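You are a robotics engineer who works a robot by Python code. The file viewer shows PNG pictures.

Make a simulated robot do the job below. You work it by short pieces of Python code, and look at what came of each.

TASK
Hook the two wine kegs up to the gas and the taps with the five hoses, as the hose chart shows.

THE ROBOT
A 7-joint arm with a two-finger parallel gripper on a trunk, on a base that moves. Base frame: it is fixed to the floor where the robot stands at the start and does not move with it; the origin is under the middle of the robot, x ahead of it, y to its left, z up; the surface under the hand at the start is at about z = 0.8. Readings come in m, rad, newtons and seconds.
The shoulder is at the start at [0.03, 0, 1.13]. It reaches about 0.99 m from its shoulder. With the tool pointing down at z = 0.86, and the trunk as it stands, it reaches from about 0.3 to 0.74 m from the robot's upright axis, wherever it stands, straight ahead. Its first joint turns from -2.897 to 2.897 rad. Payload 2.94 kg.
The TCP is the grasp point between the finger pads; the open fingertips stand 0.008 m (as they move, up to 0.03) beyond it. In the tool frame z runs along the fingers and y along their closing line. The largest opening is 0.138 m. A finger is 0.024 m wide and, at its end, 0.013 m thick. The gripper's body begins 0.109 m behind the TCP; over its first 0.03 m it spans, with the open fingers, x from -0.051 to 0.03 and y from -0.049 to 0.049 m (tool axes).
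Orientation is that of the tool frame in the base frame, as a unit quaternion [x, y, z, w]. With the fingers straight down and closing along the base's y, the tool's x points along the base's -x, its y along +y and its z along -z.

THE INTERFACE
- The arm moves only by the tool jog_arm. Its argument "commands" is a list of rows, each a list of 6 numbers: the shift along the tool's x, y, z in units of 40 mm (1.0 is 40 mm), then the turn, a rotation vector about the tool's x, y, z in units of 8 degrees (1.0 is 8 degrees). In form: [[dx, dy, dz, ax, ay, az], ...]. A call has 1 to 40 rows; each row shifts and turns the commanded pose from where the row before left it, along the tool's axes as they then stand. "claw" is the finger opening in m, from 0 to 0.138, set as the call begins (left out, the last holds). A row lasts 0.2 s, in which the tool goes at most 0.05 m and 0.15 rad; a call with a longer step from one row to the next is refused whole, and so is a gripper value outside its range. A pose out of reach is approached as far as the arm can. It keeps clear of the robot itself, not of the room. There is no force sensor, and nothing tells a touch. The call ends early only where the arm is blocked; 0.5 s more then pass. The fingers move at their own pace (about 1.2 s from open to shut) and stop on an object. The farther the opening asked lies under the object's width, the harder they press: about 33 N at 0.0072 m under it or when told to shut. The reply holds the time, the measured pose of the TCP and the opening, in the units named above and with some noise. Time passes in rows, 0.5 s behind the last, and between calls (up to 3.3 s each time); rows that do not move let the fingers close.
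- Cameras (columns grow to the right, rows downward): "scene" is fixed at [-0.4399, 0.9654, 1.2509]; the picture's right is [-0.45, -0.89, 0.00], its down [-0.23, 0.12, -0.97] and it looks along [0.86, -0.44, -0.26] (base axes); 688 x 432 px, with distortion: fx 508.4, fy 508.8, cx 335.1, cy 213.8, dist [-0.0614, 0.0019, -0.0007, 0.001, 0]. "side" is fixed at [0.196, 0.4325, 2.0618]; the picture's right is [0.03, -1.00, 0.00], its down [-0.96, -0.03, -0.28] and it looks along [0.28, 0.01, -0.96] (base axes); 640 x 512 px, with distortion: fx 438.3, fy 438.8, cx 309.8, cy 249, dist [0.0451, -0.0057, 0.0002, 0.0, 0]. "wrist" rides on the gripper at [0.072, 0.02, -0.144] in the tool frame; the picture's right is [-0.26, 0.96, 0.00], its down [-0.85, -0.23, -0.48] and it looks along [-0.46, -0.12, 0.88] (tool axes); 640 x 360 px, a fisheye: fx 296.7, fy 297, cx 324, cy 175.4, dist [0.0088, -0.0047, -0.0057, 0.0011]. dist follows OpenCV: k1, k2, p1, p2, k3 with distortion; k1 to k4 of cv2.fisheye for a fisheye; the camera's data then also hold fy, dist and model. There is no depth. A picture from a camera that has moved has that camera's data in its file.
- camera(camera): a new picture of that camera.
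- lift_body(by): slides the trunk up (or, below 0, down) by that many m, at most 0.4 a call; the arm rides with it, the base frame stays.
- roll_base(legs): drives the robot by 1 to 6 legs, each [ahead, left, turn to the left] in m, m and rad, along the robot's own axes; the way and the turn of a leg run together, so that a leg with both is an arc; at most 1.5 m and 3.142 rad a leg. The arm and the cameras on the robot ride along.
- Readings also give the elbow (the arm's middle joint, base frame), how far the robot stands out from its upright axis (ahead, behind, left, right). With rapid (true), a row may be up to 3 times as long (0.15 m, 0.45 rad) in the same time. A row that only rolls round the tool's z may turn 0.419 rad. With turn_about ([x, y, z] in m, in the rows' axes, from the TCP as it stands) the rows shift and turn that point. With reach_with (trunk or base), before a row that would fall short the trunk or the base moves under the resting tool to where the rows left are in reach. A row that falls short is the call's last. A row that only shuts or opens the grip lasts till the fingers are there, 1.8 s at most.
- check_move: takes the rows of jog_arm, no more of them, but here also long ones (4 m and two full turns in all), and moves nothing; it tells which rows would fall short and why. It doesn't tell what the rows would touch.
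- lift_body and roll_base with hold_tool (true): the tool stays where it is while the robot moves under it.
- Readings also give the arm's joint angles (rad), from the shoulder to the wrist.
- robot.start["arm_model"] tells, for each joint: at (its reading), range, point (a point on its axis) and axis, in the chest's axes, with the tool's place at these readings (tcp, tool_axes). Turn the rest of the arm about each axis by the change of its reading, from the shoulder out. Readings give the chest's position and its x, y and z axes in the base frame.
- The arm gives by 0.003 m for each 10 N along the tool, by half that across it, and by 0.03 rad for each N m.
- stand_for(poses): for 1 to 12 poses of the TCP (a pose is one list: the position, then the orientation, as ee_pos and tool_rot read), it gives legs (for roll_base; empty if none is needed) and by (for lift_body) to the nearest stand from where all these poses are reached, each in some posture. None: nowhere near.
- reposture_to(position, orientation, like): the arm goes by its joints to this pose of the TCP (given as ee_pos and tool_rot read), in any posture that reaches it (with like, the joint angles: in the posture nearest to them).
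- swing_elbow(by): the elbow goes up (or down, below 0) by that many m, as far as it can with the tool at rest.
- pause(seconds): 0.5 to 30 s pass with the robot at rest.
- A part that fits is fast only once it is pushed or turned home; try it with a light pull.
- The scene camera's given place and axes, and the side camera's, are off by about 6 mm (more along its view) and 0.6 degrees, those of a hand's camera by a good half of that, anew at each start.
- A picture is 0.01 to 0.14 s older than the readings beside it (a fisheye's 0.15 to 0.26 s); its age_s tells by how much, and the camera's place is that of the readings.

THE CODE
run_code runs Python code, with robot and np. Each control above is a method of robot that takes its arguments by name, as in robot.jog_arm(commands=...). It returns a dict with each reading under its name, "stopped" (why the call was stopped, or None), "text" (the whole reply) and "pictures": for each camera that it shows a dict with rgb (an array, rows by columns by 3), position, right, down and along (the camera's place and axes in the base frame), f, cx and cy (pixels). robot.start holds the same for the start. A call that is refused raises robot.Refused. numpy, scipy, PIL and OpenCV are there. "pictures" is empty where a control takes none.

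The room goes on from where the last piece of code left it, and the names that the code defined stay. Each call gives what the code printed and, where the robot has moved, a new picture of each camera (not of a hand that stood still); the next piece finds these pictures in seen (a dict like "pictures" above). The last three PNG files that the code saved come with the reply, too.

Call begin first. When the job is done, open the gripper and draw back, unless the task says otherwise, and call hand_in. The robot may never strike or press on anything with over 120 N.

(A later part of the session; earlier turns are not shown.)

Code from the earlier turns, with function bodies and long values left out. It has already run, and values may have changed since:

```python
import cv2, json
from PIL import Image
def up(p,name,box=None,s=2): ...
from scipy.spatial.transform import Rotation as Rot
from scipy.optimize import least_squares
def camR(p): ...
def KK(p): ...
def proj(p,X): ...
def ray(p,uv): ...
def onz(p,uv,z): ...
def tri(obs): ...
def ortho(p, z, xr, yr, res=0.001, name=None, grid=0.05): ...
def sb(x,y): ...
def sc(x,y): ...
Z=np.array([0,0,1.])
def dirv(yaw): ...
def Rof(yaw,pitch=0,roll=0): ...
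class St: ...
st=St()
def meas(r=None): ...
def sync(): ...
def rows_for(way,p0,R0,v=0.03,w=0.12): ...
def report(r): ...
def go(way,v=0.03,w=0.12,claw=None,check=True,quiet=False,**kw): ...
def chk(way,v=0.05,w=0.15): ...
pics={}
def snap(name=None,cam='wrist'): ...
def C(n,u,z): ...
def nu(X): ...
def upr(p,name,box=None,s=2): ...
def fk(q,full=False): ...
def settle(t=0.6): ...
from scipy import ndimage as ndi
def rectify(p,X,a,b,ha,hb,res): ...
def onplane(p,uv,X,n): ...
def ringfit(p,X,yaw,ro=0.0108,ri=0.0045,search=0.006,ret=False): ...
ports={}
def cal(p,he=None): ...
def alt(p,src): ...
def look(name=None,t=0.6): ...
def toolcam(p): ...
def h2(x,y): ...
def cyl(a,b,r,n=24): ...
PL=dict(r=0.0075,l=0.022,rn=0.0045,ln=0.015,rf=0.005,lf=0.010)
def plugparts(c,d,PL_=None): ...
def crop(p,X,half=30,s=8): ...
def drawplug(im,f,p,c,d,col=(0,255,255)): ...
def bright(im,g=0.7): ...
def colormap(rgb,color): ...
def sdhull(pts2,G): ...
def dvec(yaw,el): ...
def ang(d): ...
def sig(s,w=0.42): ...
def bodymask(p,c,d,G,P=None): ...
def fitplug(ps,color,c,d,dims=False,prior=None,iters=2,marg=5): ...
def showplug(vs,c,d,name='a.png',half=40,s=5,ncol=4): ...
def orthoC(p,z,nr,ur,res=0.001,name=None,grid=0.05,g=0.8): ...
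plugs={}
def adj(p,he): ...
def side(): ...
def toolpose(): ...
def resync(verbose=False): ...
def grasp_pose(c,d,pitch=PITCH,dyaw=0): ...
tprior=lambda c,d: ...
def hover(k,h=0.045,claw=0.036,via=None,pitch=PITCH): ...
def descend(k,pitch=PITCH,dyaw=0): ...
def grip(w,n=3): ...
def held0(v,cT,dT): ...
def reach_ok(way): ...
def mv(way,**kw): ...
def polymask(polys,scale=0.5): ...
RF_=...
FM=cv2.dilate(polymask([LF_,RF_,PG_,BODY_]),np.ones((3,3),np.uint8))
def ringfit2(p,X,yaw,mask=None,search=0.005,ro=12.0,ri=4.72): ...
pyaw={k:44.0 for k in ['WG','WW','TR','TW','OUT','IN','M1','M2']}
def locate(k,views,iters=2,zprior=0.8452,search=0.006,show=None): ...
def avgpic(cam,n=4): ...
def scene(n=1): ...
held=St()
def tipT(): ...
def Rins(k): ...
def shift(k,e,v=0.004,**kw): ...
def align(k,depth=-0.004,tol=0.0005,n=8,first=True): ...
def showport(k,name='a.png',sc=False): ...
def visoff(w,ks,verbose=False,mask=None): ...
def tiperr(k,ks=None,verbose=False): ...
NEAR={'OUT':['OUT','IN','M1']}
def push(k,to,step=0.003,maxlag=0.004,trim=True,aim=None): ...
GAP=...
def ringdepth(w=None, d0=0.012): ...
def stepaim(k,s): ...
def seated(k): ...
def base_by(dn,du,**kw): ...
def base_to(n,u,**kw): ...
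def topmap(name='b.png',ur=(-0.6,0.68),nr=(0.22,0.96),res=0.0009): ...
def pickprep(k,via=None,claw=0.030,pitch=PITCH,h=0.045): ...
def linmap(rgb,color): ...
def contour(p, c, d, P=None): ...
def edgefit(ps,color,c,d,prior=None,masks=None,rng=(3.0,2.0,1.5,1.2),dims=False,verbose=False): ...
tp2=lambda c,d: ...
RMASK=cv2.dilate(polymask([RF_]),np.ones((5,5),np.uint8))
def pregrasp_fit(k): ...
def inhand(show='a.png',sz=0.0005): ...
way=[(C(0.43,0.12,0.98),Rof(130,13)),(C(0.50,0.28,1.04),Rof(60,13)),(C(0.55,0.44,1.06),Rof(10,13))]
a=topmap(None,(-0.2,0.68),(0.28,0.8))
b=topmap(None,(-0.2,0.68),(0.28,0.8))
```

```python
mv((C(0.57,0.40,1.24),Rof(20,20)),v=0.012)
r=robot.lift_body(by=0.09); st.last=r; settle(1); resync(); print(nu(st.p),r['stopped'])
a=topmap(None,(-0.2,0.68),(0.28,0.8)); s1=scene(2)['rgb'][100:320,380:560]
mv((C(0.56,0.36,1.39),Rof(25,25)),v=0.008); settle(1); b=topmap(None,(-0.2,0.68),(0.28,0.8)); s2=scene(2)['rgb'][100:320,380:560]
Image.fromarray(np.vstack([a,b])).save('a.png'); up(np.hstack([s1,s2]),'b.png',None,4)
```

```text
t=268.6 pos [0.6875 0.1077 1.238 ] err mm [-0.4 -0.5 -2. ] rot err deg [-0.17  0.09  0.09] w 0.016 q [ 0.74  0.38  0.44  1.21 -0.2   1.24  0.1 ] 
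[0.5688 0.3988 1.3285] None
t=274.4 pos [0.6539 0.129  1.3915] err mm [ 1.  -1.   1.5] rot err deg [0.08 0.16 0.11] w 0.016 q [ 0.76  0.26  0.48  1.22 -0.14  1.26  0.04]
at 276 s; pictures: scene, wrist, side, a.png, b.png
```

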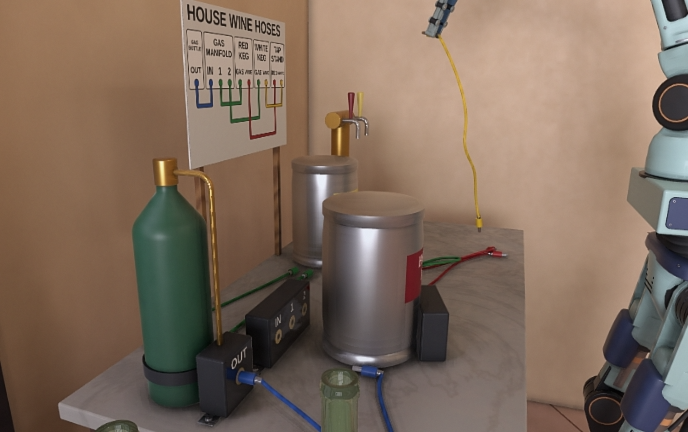

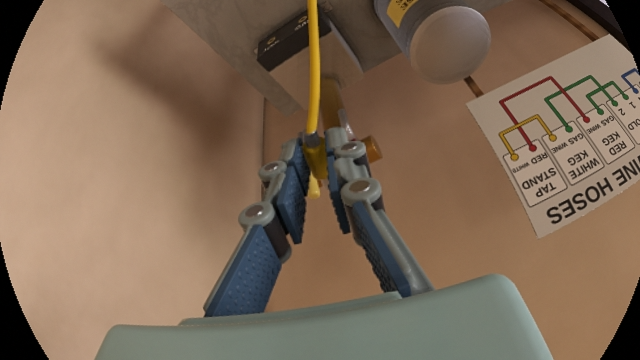

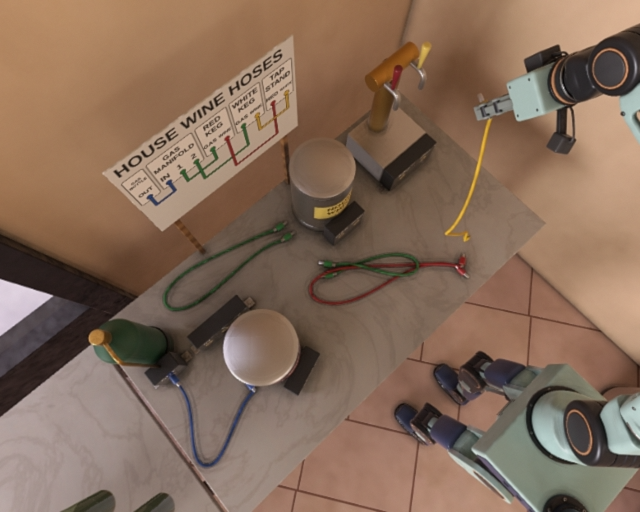

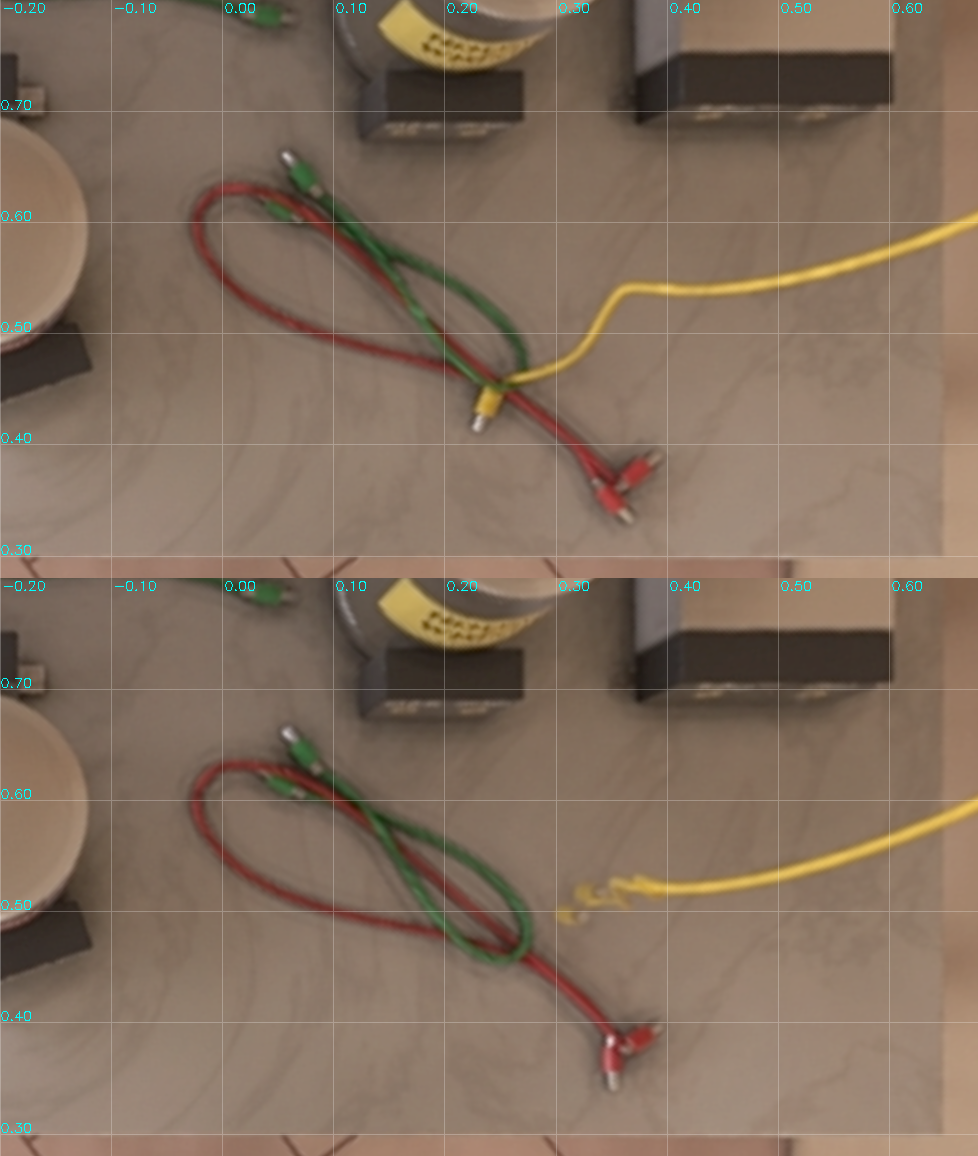

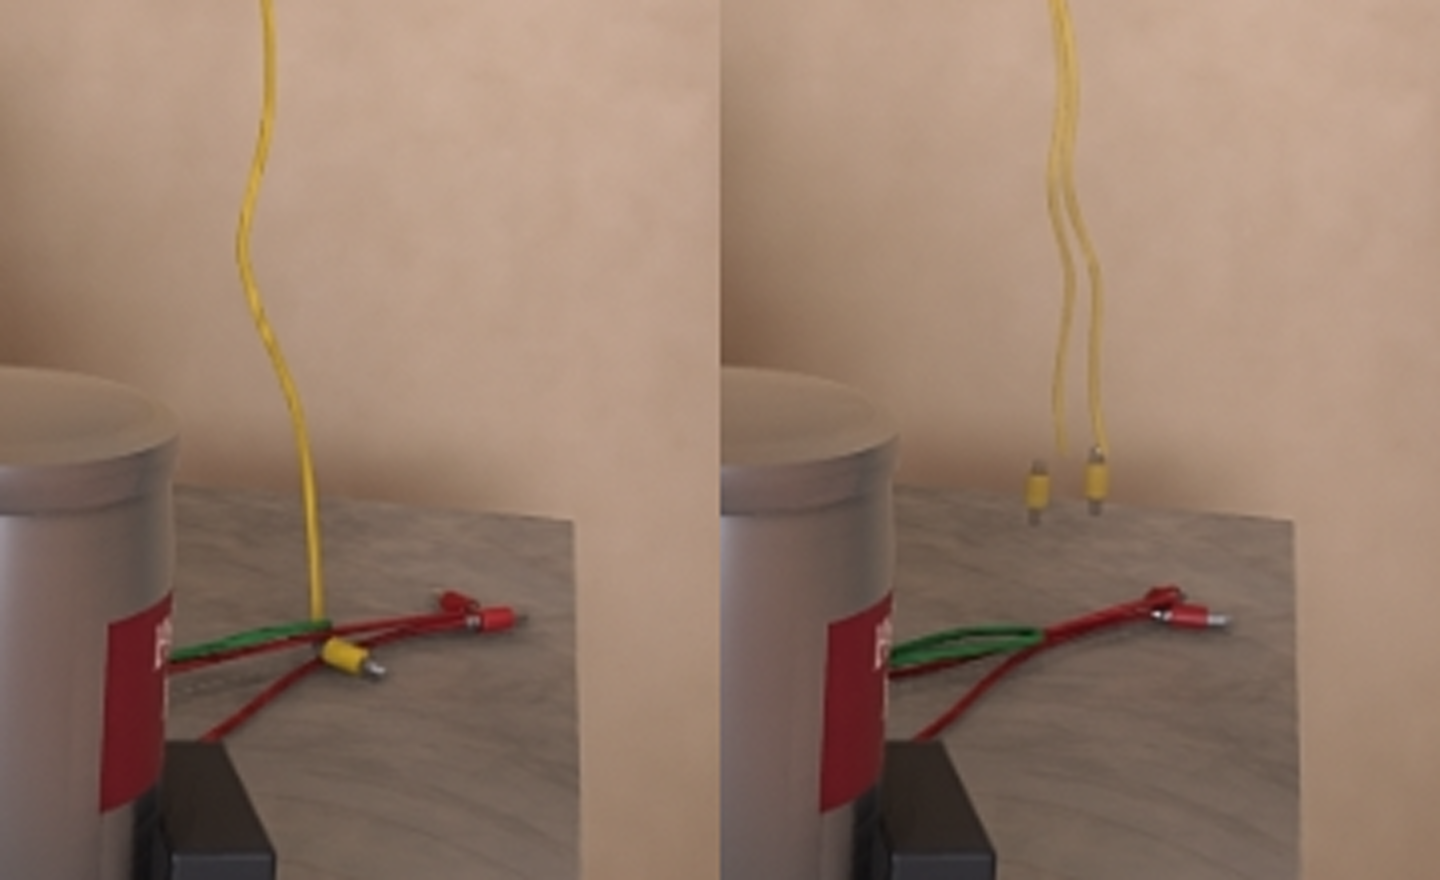

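```python
settle(6)
sc_=scene(); sd=side()
for nm,a,b in [('red handle',(351,94),(398,68)),('yel handle',(360,94),(427,45)),('red spout',(358,137),(395,108)),('yel spout',(367,135),(420,88))]:
    X,e=tri([(sc_,a),(sd,b)]); print(nm,nu(X),e)
def blobs(p,color,thr,minpx=8):
    m=cv2.morphologyEx((linmap(p['rgb'],color)>thr).astype(np.uint8),cv2.MORPH_OPEN,np.ones((4,4),np.uint8))
    n,l,s,c=cv2.connectedComponentsWithStats(m); return [(np.round(c[i],1),s[i,4]) for i in range(1,n) if s[i,4]>=minpx]
up(sc_,'a.png',(400,0,560,300),3); up(sd,'b.png',(400,80,560,300),4)
print(nu(st.p))
```

```text
red handle [0.8075 0.4202 1.2103] [array([-0.6, -0.1]), array([0.7, 0.5])]
yel handle [0.808  0.5148 1.2084] [array([-0.4, -0.1]), array([0.5, 0.3])]
red spout [0.7819 0.4171 1.0893] [array([-0.3, -0.1]), array([0.3, 0.2])]
yel spout [0.7808 0.5075 1.0868] [array([-0.5, -0.1]), array([0.5, 0.3])]
[0.56 0.36 1.39]
at 286 s; pictures: scene, wrist, side, a.png, b.png
```

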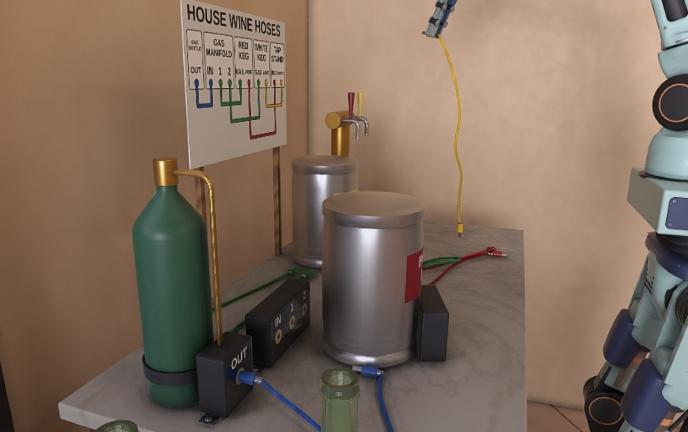

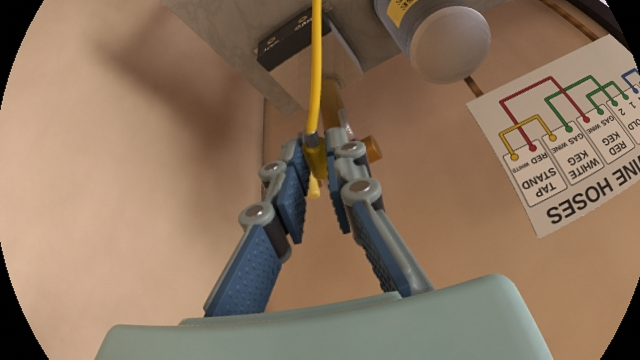

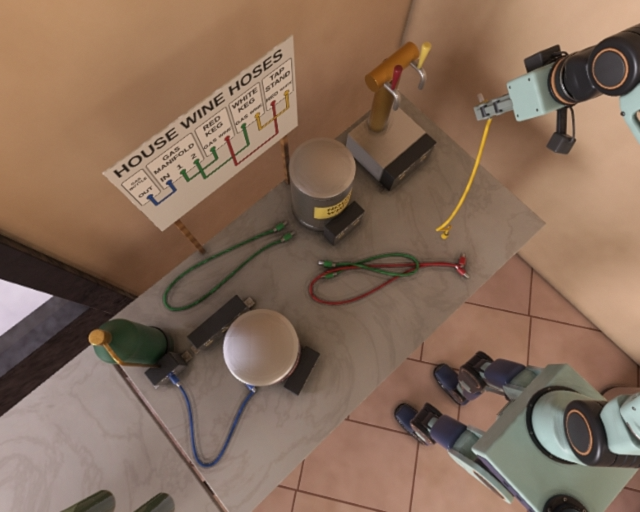

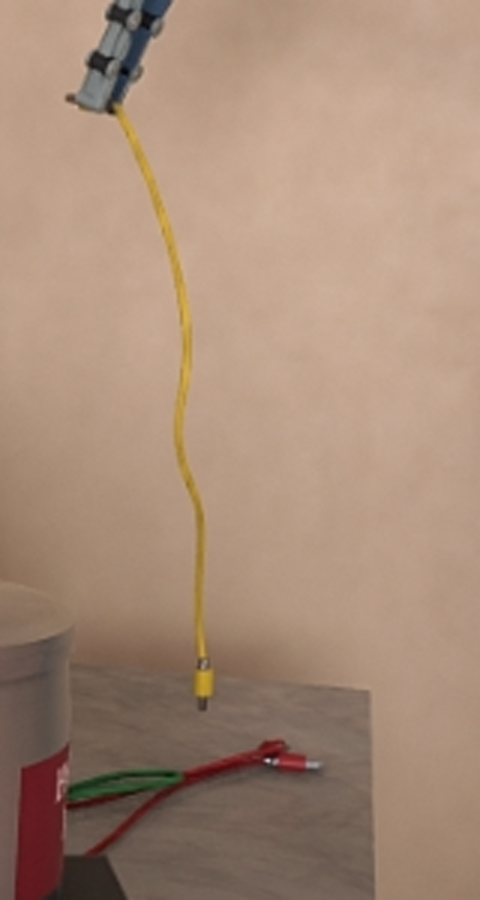

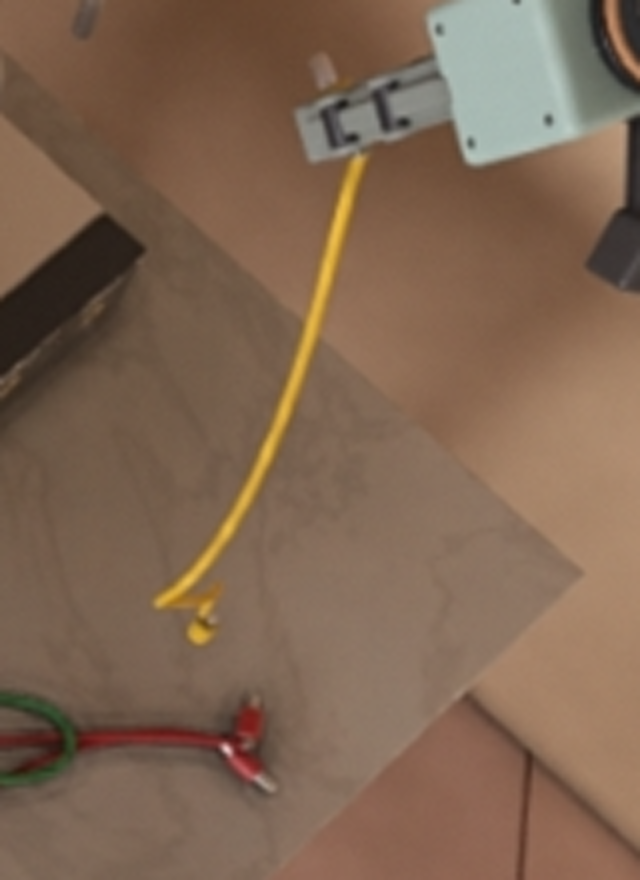

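```python
mv([(C(0.665,0.33,1.37),Rof(30,28))],v=0.01); settle(4)
mv([(C(0.665,0.33,1.335),Rof(30,28)),(C(0.58,0.42,1.26),Rof(25,25)),(C(0.52,0.50,1.17),Rof(25,22))],v=0.01); settle(0.5)
a=topmap(None,(-0.2,0.68),(0.28,0.8))
r=robot.lift_body(by=-0.09); st.last=r; settle(1); resync(); print(nu(st.p),r['stopped'],st.last['chest position'])
mv([(C(0.53,0.53,0.97),Rof(35,18))],v=0.012); b=topmap(None,(-0.2,0.68),(0.28,0.8))
Image.fromarray(np.vstack([a,b])).save('a.png')
```

```text
t=291.8 pos [0.7103 0.2233 1.3714] err mm [ 2.7 -1.3  1.4] rot err deg [-0.07 -0.21  0.21] w 0.016 q [ 0.55  0.51  0.47  0.94 -0.27  1.24  0.09] 
t=303.0 pos [ 0.7232 -0.0001  1.1693] err mm [ 1.8 -1.7 -0.7] rot err deg [ 0.22 -0.16  0.1 ] w 0.016 q [ 1.01  0.45  0.44  1.58 -0.1   0.78 -0.25] 
[0.5188 0.502  1.0803] None [0.0999, -0.1122, 1.1317]
t=309.3 pos [ 0.7499 -0.014   0.9715] err mm [ 0.5 -0.9  1.5] rot err deg [ 0.03  0.05 -0.36] w 0.016 q [ 1.02  0.71  0.44  1.49 -0.19  0.73 -0.41]
at 309 s; pictures: scene, wrist, side, a.png
```

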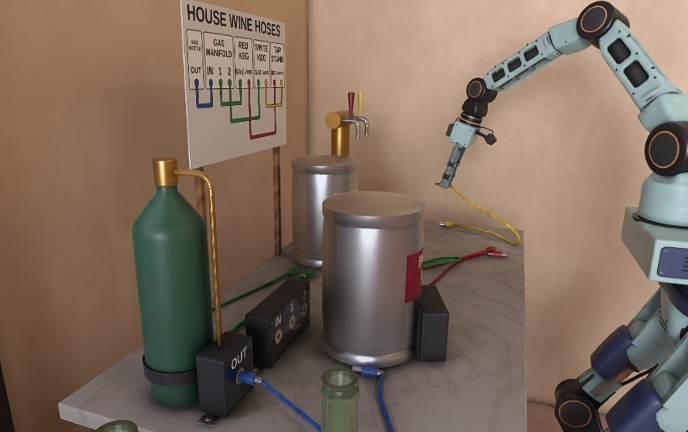

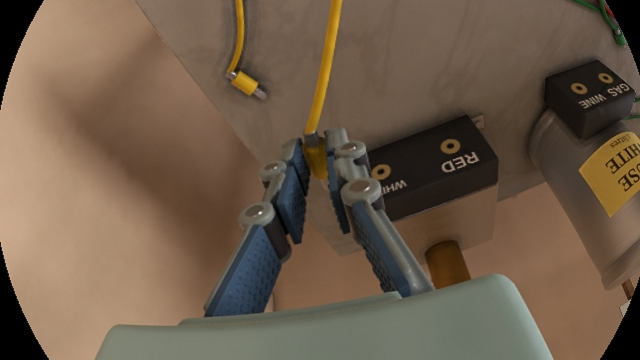

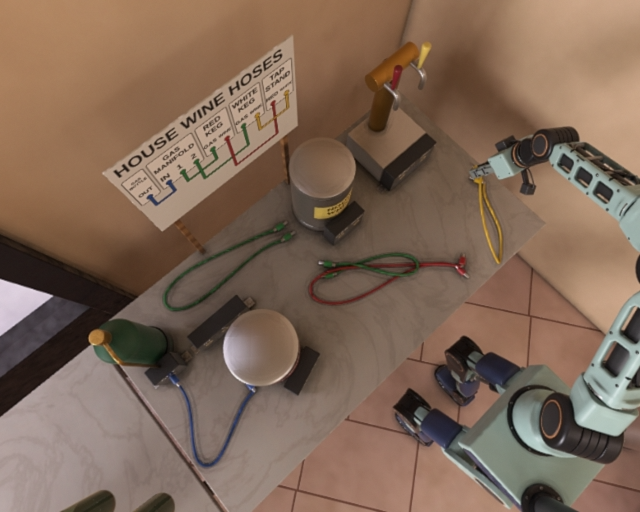

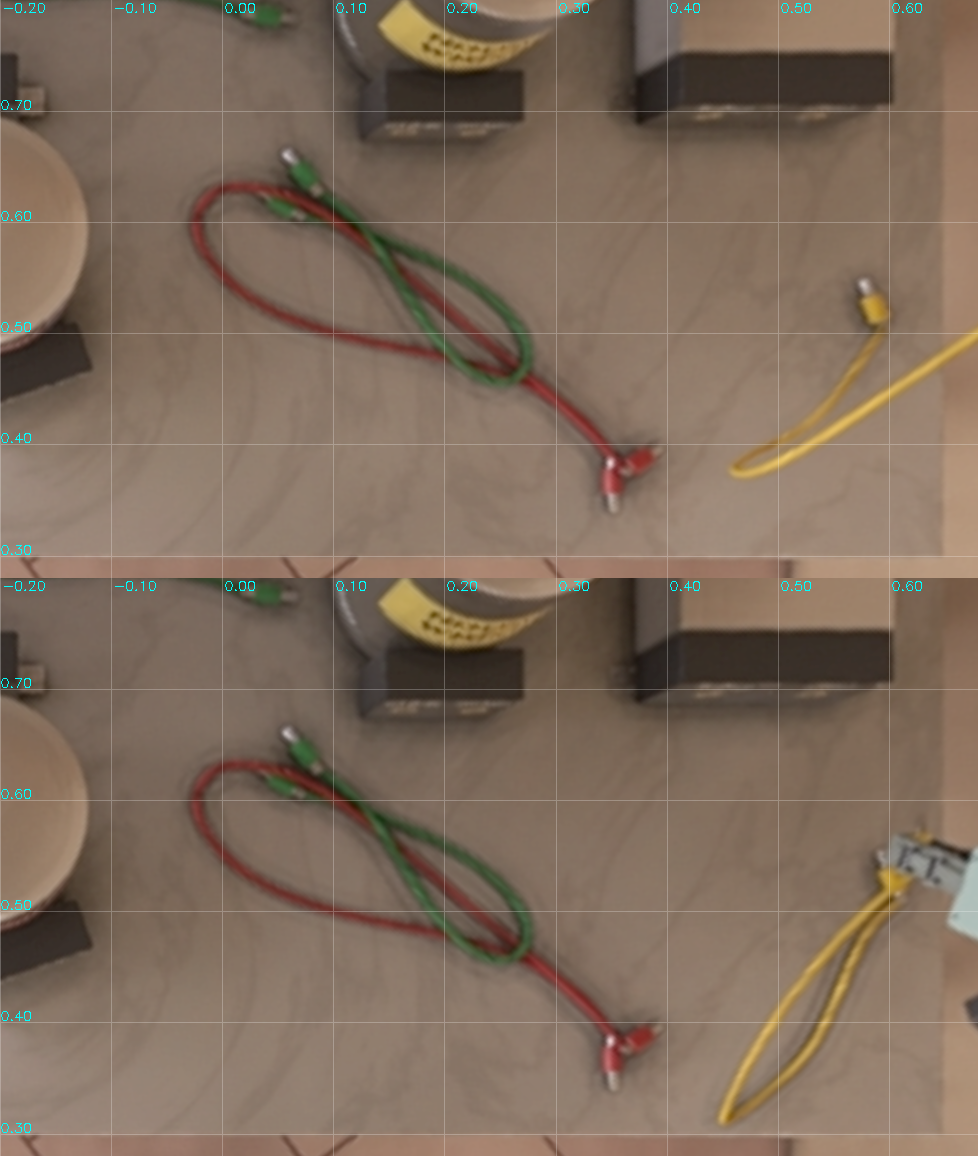

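```python
mv([(C(0.60,0.45,0.93),Rof(55,16))],v=0.012); look('y1'); a=topmap(None,(-0.2,0.68),(0.28,0.8))
mv([(C(0.615,0.29,0.89),Rof(50,15))],v=0.012); look('y2')
mv([(C(0.615,0.265,0.88),Rof(44,15))],v=0.012); look('y3'); b=topmap(None,(-0.2,0.68),(0.28,0.8))
Image.fromarray(np.vstack([a,b])).save('a.png')
```

```text
t=311.7 pos [0.7425 0.0915 0.9309] err mm [-1.7 -1.6  0.9] rot err deg [-0.18  0.12 -0.32] w 0.016 q [ 0.87  0.86  0.5   1.36 -0.26  0.8  -0.58] 
t=315.6 pos [0.6465 0.2184 0.8892] err mm [ 2.7 -0.2 -0.8] rot err deg [-0.21 -0.05 -0.26] w 0.016 q [ 0.55  0.78  0.38  1.6  -0.31  0.57 -0.16] 
t=317.1 pos [0.6288 0.2377 0.8797] err mm [ 2.3  1.1 -0.3] rot err deg [-0.08 -0.02 -0.19] w 0.016 q [ 0.44  0.77  0.3   1.64 -0.3   0.52  0.01]
at 318 s; pictures: scene, wrist, side, a.png
```

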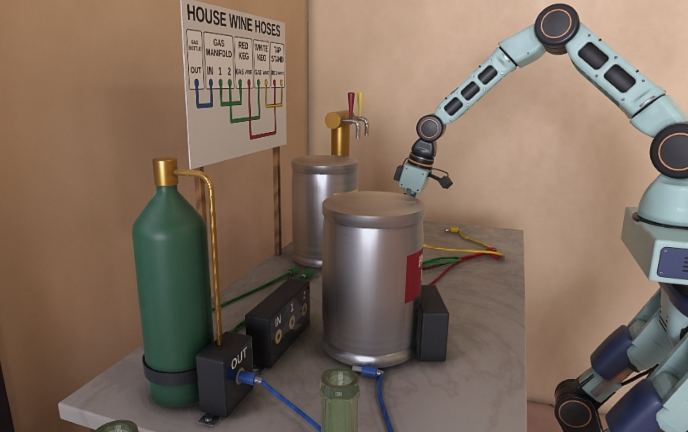

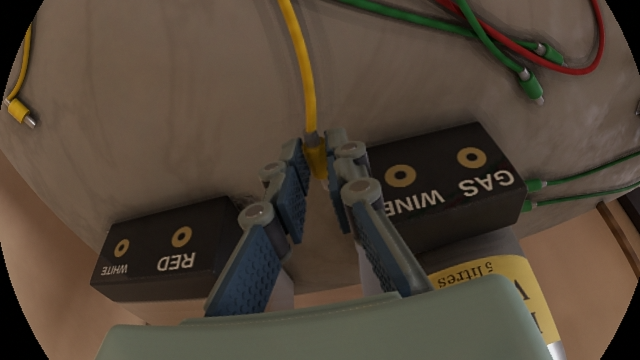

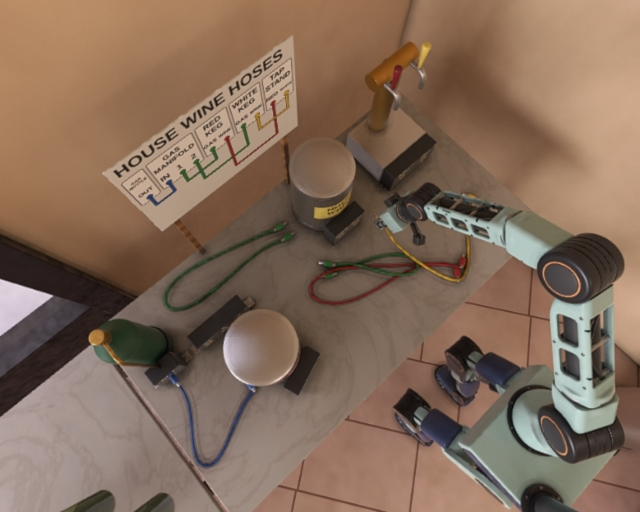

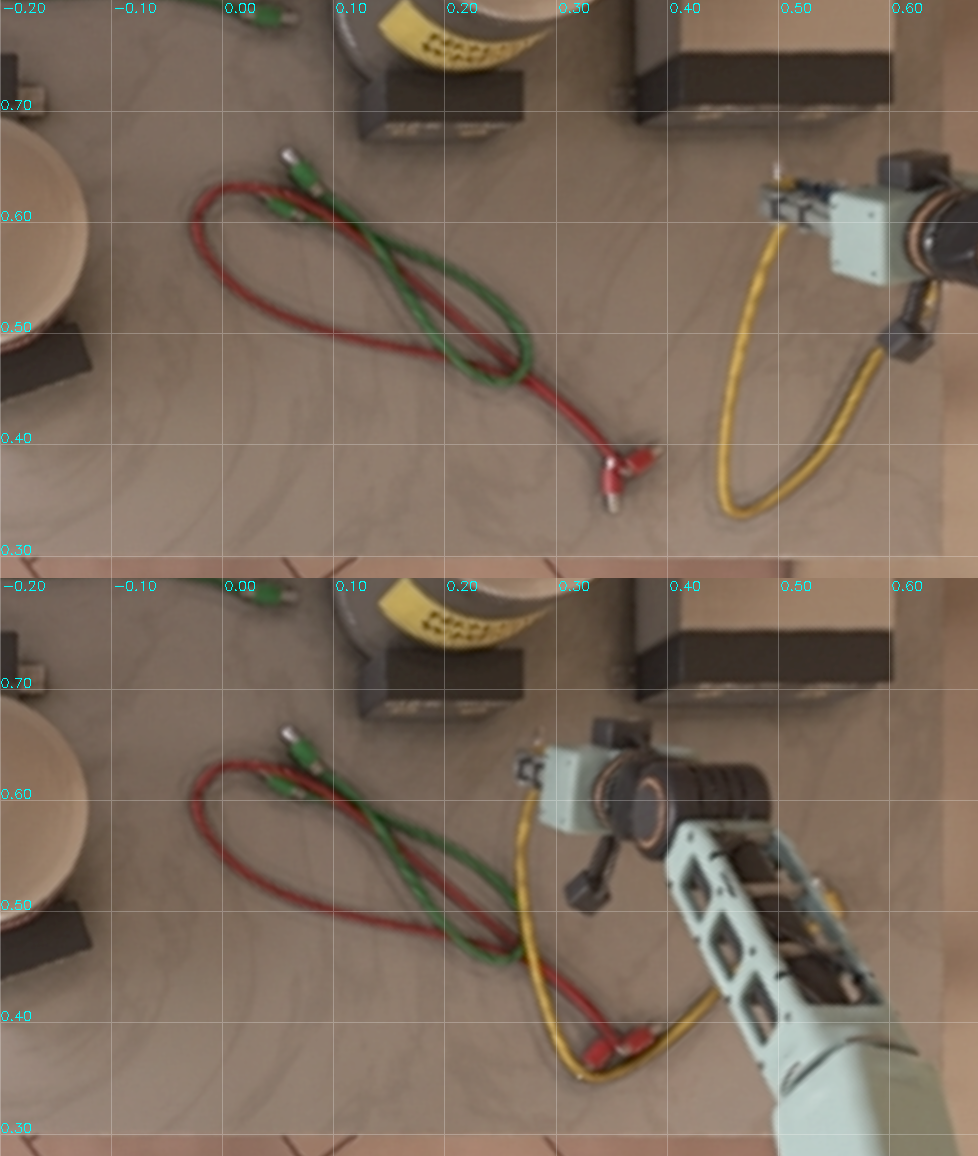

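```python
def vispose(ks,verbose=False,mask=None,w=None):
    w=w or cal(robot.camera(camera='wrist')['pictures']['wrist']); pc,Rc=w['tool']; pe,Re=meas()
    p0=(pc+pe)/2; R0=Rot.from_matrix([Rc,Re]).mean().as_matrix(); T=toolcam(w); Rtc=camR(T)
    def camat(x):
        Rt=Rot.from_rotvec(x[3:]).as_matrix()@R0; pt=p0+x[:3]
        q=dict(w); q['position']=pt+Rt@T['position']; q['right'],q['down'],q['along']=(Rt@Rtc).T; q['tool']=(pt,Rt); return q
    w0=camat(np.zeros(6)); ob=[]
    for k in ks:
        uv=proj(w0,ports[k])
        if not(15<uv[0]<625 and 10<uv[1]<300): continue
        r=ringfit2(w0,ports[k],pyaw[k],FM if mask is None else mask,0.004)
        if r and r['q']<0.13 and r['vis']>0.15: ob.append((k,r))
    def res(x):
        q=camat(x)
        return np.concatenate([np.ravel([(proj(q,ports[k])-r['uv'])*np.sqrt(r['vis'])/0.3 for k,r in ob]),x[:3]/0.0008,x[3:]/0.0015])
    o=least_squares(res,np.zeros(6),x_scale=0.001); q=camat(o.x); q['vis']=o.x
    if verbose: print('  rings',[(k,round(float(r['vis']),2),np.round(r['off'],1).tolist(),np.round(proj(q,ports[k])-r['uv'],1).tolist()) for k,r in ob])
    return q
def tiperr(k,ks=None,verbose=False):
    w=vispose(NEAR.get(k,[k]) if ks is None else ks,verbose); pt,Rt=w['tool']; t=w['vis'][:3]
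    tip=pt+Rt@tipT(); a=dirv(pyaw[k]); e=tip-ports[k]
    y_,el=ang(Rt@held.d); st.vis=np.array([t@a,t@dirv(pyaw[k]-90),t[2]]); st.w=w
    return np.array([e@a,e@dirv(pyaw[k]-90),e[2]]),np.array([y_-pyaw[k],el])
def align(k,depth=-0.005,tol=0.0005,n=6,first=True):
    if first:
        resync(); R=Rins(k); p=ports[k]+dirv(pyaw[k])*(depth-0.008)-R@tipT(); mv((p,R),v=0.01,quiet=True)
    for i in range(n):
        settle(0.6); e,a=tiperr(k,verbose=(i==0)); print(' tip err mm',np.round(e*1e3,1),'ang',np.round(a,1),'vis',np.round(st.vis*1e3,1))
        de=np.array([depth,0,0])-e
        if np.hypot(de[1],de[2])<tol and abs(de[0])<0.002: break
        shift(k,de*np.array([0.9,0.8,0.7]) if i>0 else de)
    st.aim=e[0]+(0 if np.hypot(de[1],de[2])<tol and abs(de[0])<0.002 else de[0]*0.9)
def showport(k,name='a.png',sc=False):
    w=vispose(NEAR.get(k,[k]),w=cal(avgpic('wrist',2))); c,d=held0(w,held.c,held.d); out=[]
    for p,half,s in [(w,40,8)]+([(scene(3),30,640/60)] if sc else []):
        im,f=crop(p,c+d*0.012,half,s); im=bright(im); raw=im.copy(); drawplug(im,f,p,c,d)
        t=np.linspace(0,2*np.pi,40)[:,None]
        for r in (0.012,0.00472):
            cv2.polylines(im,[np.round(f(proj(p,ports[k]+r*(np.cos(t)*dirv(pyaw[k]-90)+np.sin(t)*Z)))*8).astype(np.int32)],True,(255,0,255),1,cv2.LINE_AA,3)
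        out+=[im] if sc else [im,raw]
    Image.fromarray(np.hstack(out)).save(name); return w
NEAR['WW']=['WW','WG','TR','TW']; NEAR['TW']=['TW','TR','WG']; NEAR['TR']=['TR','WG']; NEAR['WG']=['WG','TR']
for n_ in ['y1','y2','y3']:
    st_last=st.last; w=pics[n_]
    print(n_,[(k,np.round(r['off'],1).tolist()) for k in ['WG','WW','TR','TW'] for r in [ringfit2(w,ports[k],44,FM,0.004)] if r and r['q']<0.1])
inhand('b.png')
align('WW'); showport('WW');
```

```text
y1 [('WG', [-0.4, 0.4]), ('WW', [-0.1, 0.3]), ('TW', [0.3, 0.4])]
y2 [('WG', [-0.2, 0.4]), ('WW', [-0.1, 0.6]), ('TR', [-0.1, 1.2]), ('TW', [0.2, 1.5])]
y3 [('WG', [1.4, 0.3]), ('WW', [1.3, 0.3]), ('TR', [1.1, 0.2]), ('TW', [1.0, 0.2])]
{'base': (0.15, 9), 'far': (-0.04, 5), 'rear': (-0.84, 2), 'side': (0.04, 9)}
in hand [-0.0053  0.      0.0251] [-0.9672  0.0014  0.2539] pitch 14.7 tip [-0.0309  0.0001  0.0318] rms 0.35
  rings [('WW', 0.32, [0.5, -0.2], [-0.0, -0.0]), ('WG', 1.0, [0.7, -0.2], [0.1, -0.0]), ('TR', 1.0, [0.1, -0.2], [-0.1, 0.0]), ('TW', 1.0, [0.1, -0.2], [0.0, 0.0])]
 tip err mm [-13.1  -0.4   0.4] ang [0.  0.2] vis [-0.3 -0.6  0.1]
 tip err mm [-4.8  0.6 -0.1] ang [0.  0.2] vis [-0.7 -1.   0.1]
 tip err mm [-5.  -0.4 -0.1] ang [0.  0.2] vis [ 0.4 -0.2  0.4]
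at 324 s; pictures: scene, wrist, side, b.png, a.png
```

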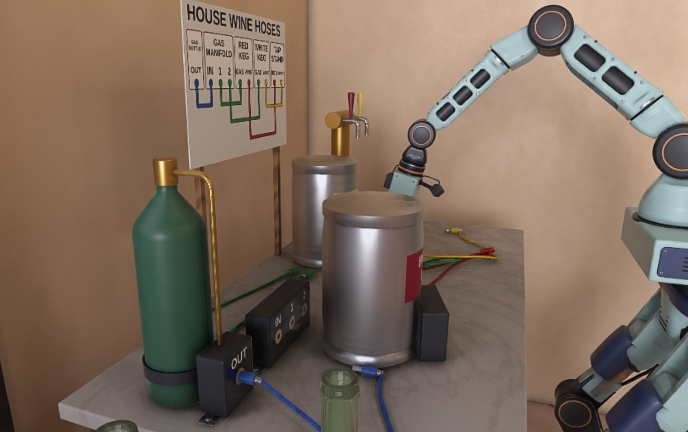

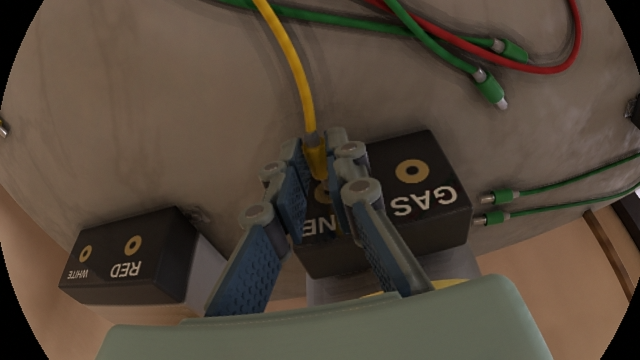

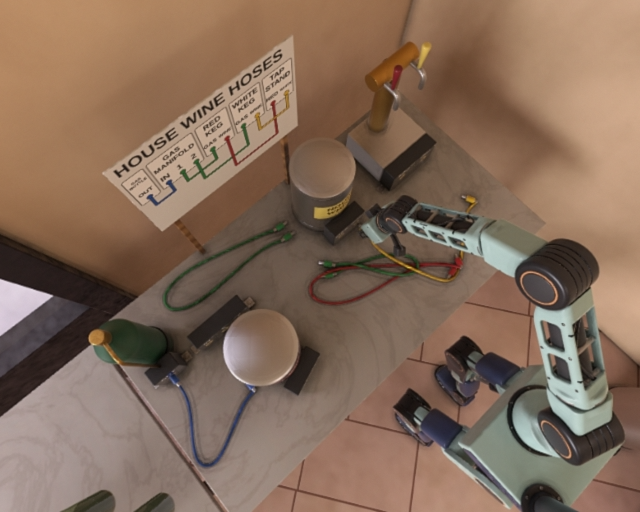

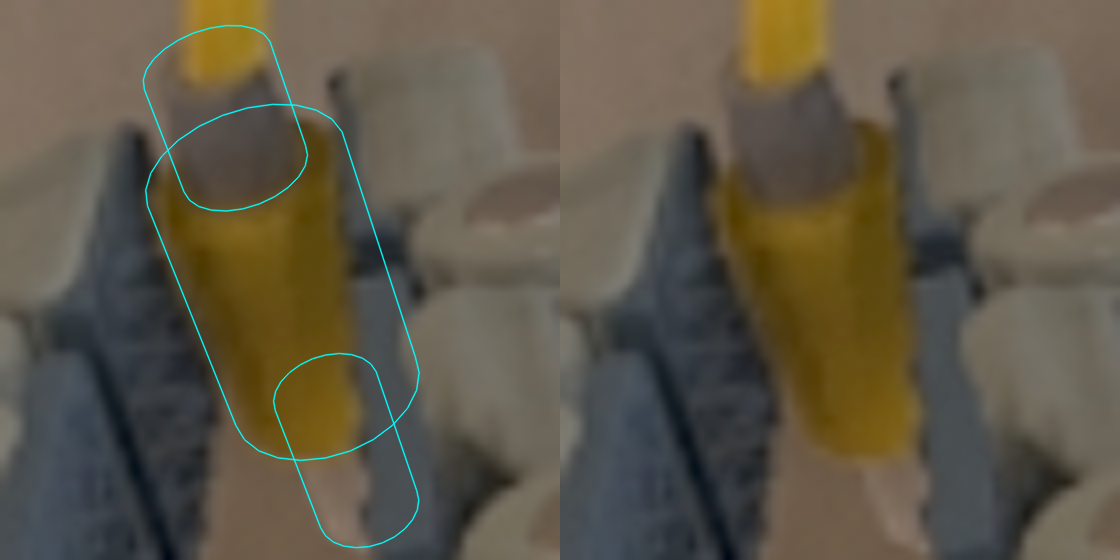

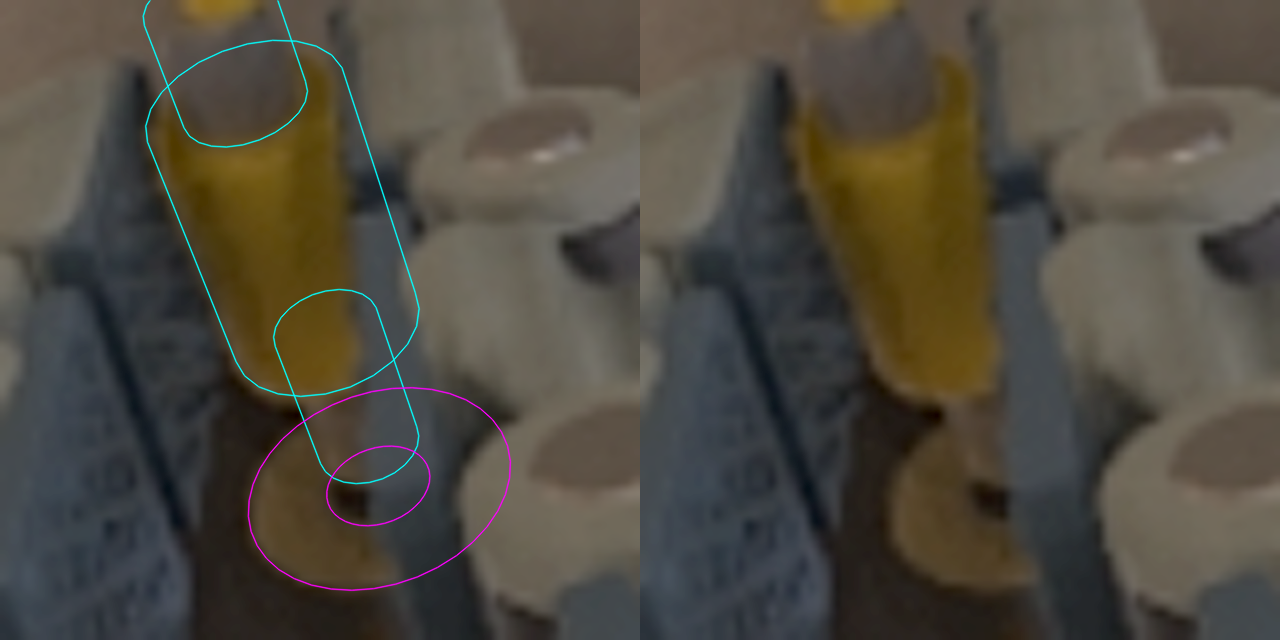

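```python
def ringdepth(w=None,d0=0.012):
    w=w or cal(avgpic('wrist',2)); T=toolcam(w); d=held.d
    ys,xs=np.nonzero(GAP[170:220,305:338]); ys=ys+170; xs=xs+305
    f=w['rgb'][ys,xs].astype(float); g=f[:,0]*0.6+f[:,1]*0.4-f[:,2]*0.8
    global _rays
    if '_rays' not in globals(): _rays=np.array([ray(T,(x,y)) for x,y in zip(xs,ys)])
    bp=proj(T,plugparts(held.c,held.d)[0]); G=np.stack([xs,ys],1); free=sdhull(bp,G)>1.6
    def rad(dep):
        X=tipT()-d*dep; s=((X-T['position'])@d)/(_rays@d); return np.linalg.norm(T['position']+_rays*s[:,None]-X,axis=1)*1e3
    best=(np.nan,0)
    for it in range(2):
        sel=free&(rad(d0)>8)&(rad(d0)<17); best=(np.nan,0)
        for dep in np.arange(d0-0.005,d0+0.0051,0.0001):
            m=1/(1+np.exp((rad(dep)[sel]-12)/0.5))
            if m.std()<0.05: continue
            cc=np.corrcoef(m,np.maximum(g[sel],0))[0,1]
            if cc>best[1]: best=(dep,cc)
        if np.isnan(best[0]): break
        d0=best[0]
    return best
def stepaim(k,s,fixed=None):
    shift(k,[s,0,0],v=0.003); settle(0.5); st.aim+=s; e,a=tiperr(k,fixed); dep,cc=ringdepth(d0=min(e[0],0.0145))
    print(' aim %.1f ringdepth %.1f (cc %.2f) tip'%(st.aim*1e3,dep*1e3,cc),np.round(e*1e3,1),'ang',np.round(a,1),'w',st.last['gripper_width']); return dep,e
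def seat(k,fixed=None,maxlag=0.0095,maxaim=0.030):
    hist=[]
    while st.aim<0.005:
        dep,e=stepaim(k,0.0035,fixed)
    if st.aim-dep>0.0045 and dep<0.003: print('not entering'); return False
    while st.aim<maxaim:
        dep,e=stepaim(k,0.003 if st.aim<0.018 else 0.0015,fixed); hist.append(dep)
        if len(hist)>2 and dep>0.0132 and abs(hist[-1]-hist[-2])<0.00025 and st.aim-e[0]>0.005: print('at stop'); return True
        if st.aim-min(e[0],dep+0.002)>maxlag: print('lag limit'); return False
    return False
print(st.aim)
ok=seat('WW',fixed=['TR','TW'],maxaim=0.025); showport('WW');
print([(k,np.round(r['off'],1).tolist()) for k in ['WG','TR','TW'] for r in [ringfit2(st.w,ports[k],44,FM,0.008)] if r])
```

```text
-0.004963178561778331
 aim -1.5 ringdepth -2.1 (cc 0.94) tip [-2.1  0.1  0. ] ang [0.  0.2] w 0.016
 aim 2.0 ringdepth 0.3 (cc 0.96) tip [ 0.  -0.1  0.7] ang [-0.1 -0.3] w 0.016
 aim 5.5 ringdepth 0.2 (cc 0.95) tip [ 0.2 -0.   0.5] ang [-0.1 -0.8] w 0.016
not entering
[('WG', [0.8, -0.6]), ('TR', [0.1, 0.1]), ('TW', [0.2, 0.3])]
at 328 s; pictures: scene, wrist, side, a.png
```

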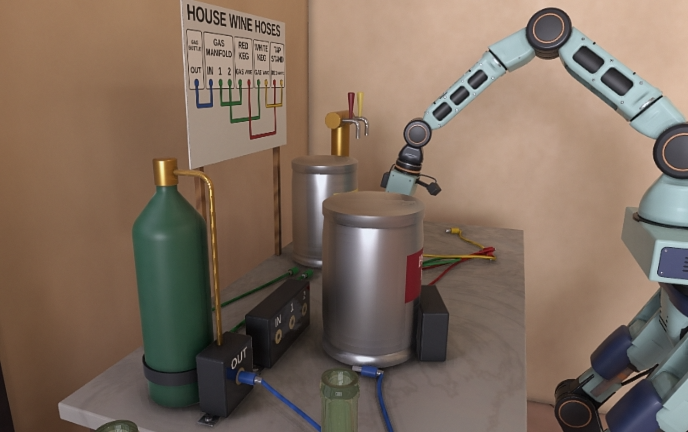

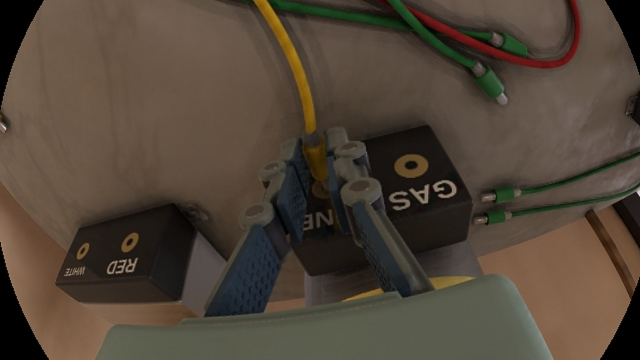

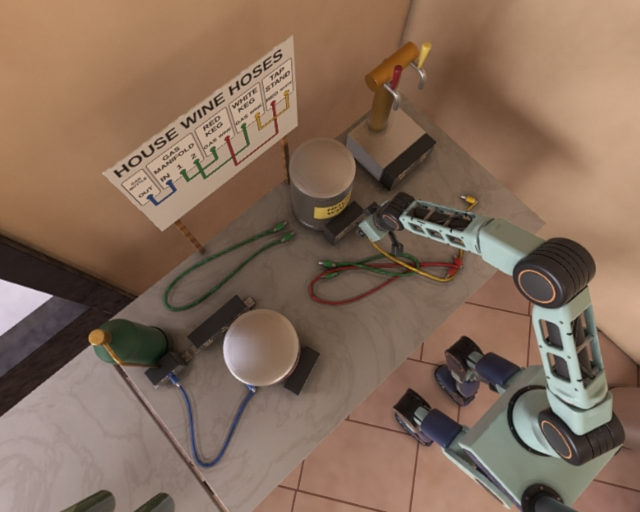

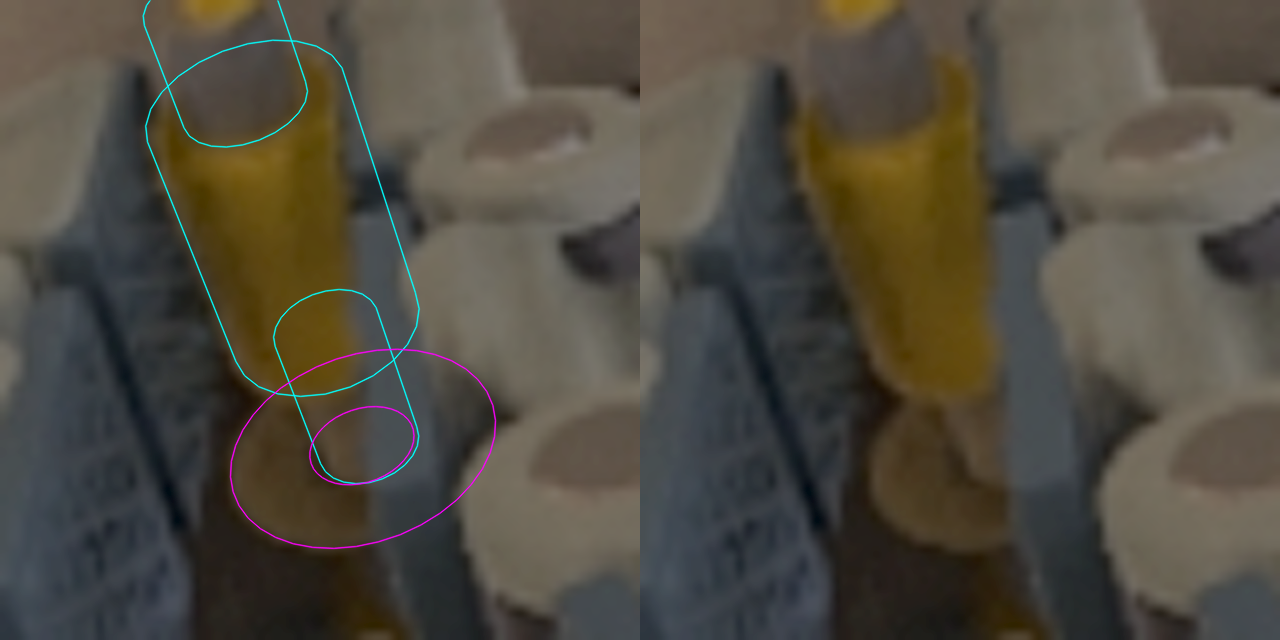

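```python
shift('WW',[-0.007,0,0]); st.aim-=0.007
shift('WW',[0,0.0009,0]); settle()
held.c[1]+=0.0007
e,a=tiperr('WW',verbose=True); print(e*1e3)
showport('WW','b.png')
ok=seat('WW',fixed=['TR','TW'],maxaim=0.025); showport('WW');
print([(k,np.round(r['off'],1).tolist()) for k in ['WG','TR','TW'] for r in [ringfit2(st.w,ports[k],44,FM,0.008)] if r])
```

```text
rings [('WW', 0.23, [0.4, -0.4], [0.3, -0.3]), ('WG', 1.0, [-0.0, -0.3], [-0.1, -0.1]), ('TR', 1.0, [1.0, 0.3], [0.1, 0.0]), ('TW', 1.0, [1.6, 0.6], [0.0, 0.1])]
[-2.4605 -0.9271  1.0329]
 aim 2.0 ringdepth 0.1 (cc 0.95) tip [0.8 0.3 0.1] ang [-0.  -0.2] w 0.016
 aim 5.5 ringdepth 1.7 (cc 0.84) tip [ 4.6  0.2 -1.7] ang [-0.1 -0.6] w 0.016
 aim 8.5 ringdepth 3.2 (cc 0.79) tip [ 5.9  0.1 -1.5] ang [-0.  -0.7] w 0.016
 aim 11.5 ringdepth 6.5 (cc 0.65) tip [ 9.4 -0.5 -1.3] ang [ 0.  -0.6] w 0.016
 aim 14.5 ringdepth 5.9 (cc 0.49) tip [10.3  0.  -1.4] ang [-0.  -0.8] w 0.016
 aim 17.5 ringdepth 1.8 (cc 0.50) tip [11.5  0.  -1.9] ang [-0.1 -0.8] w 0.016
lag limit
[('WG', [0.7, -0.5]), ('TR', [-0.0, 0.0]), ('TW', [-0.1, 0.2])]
at 336 s; pictures: scene, wrist, side, b.png, a.png
```

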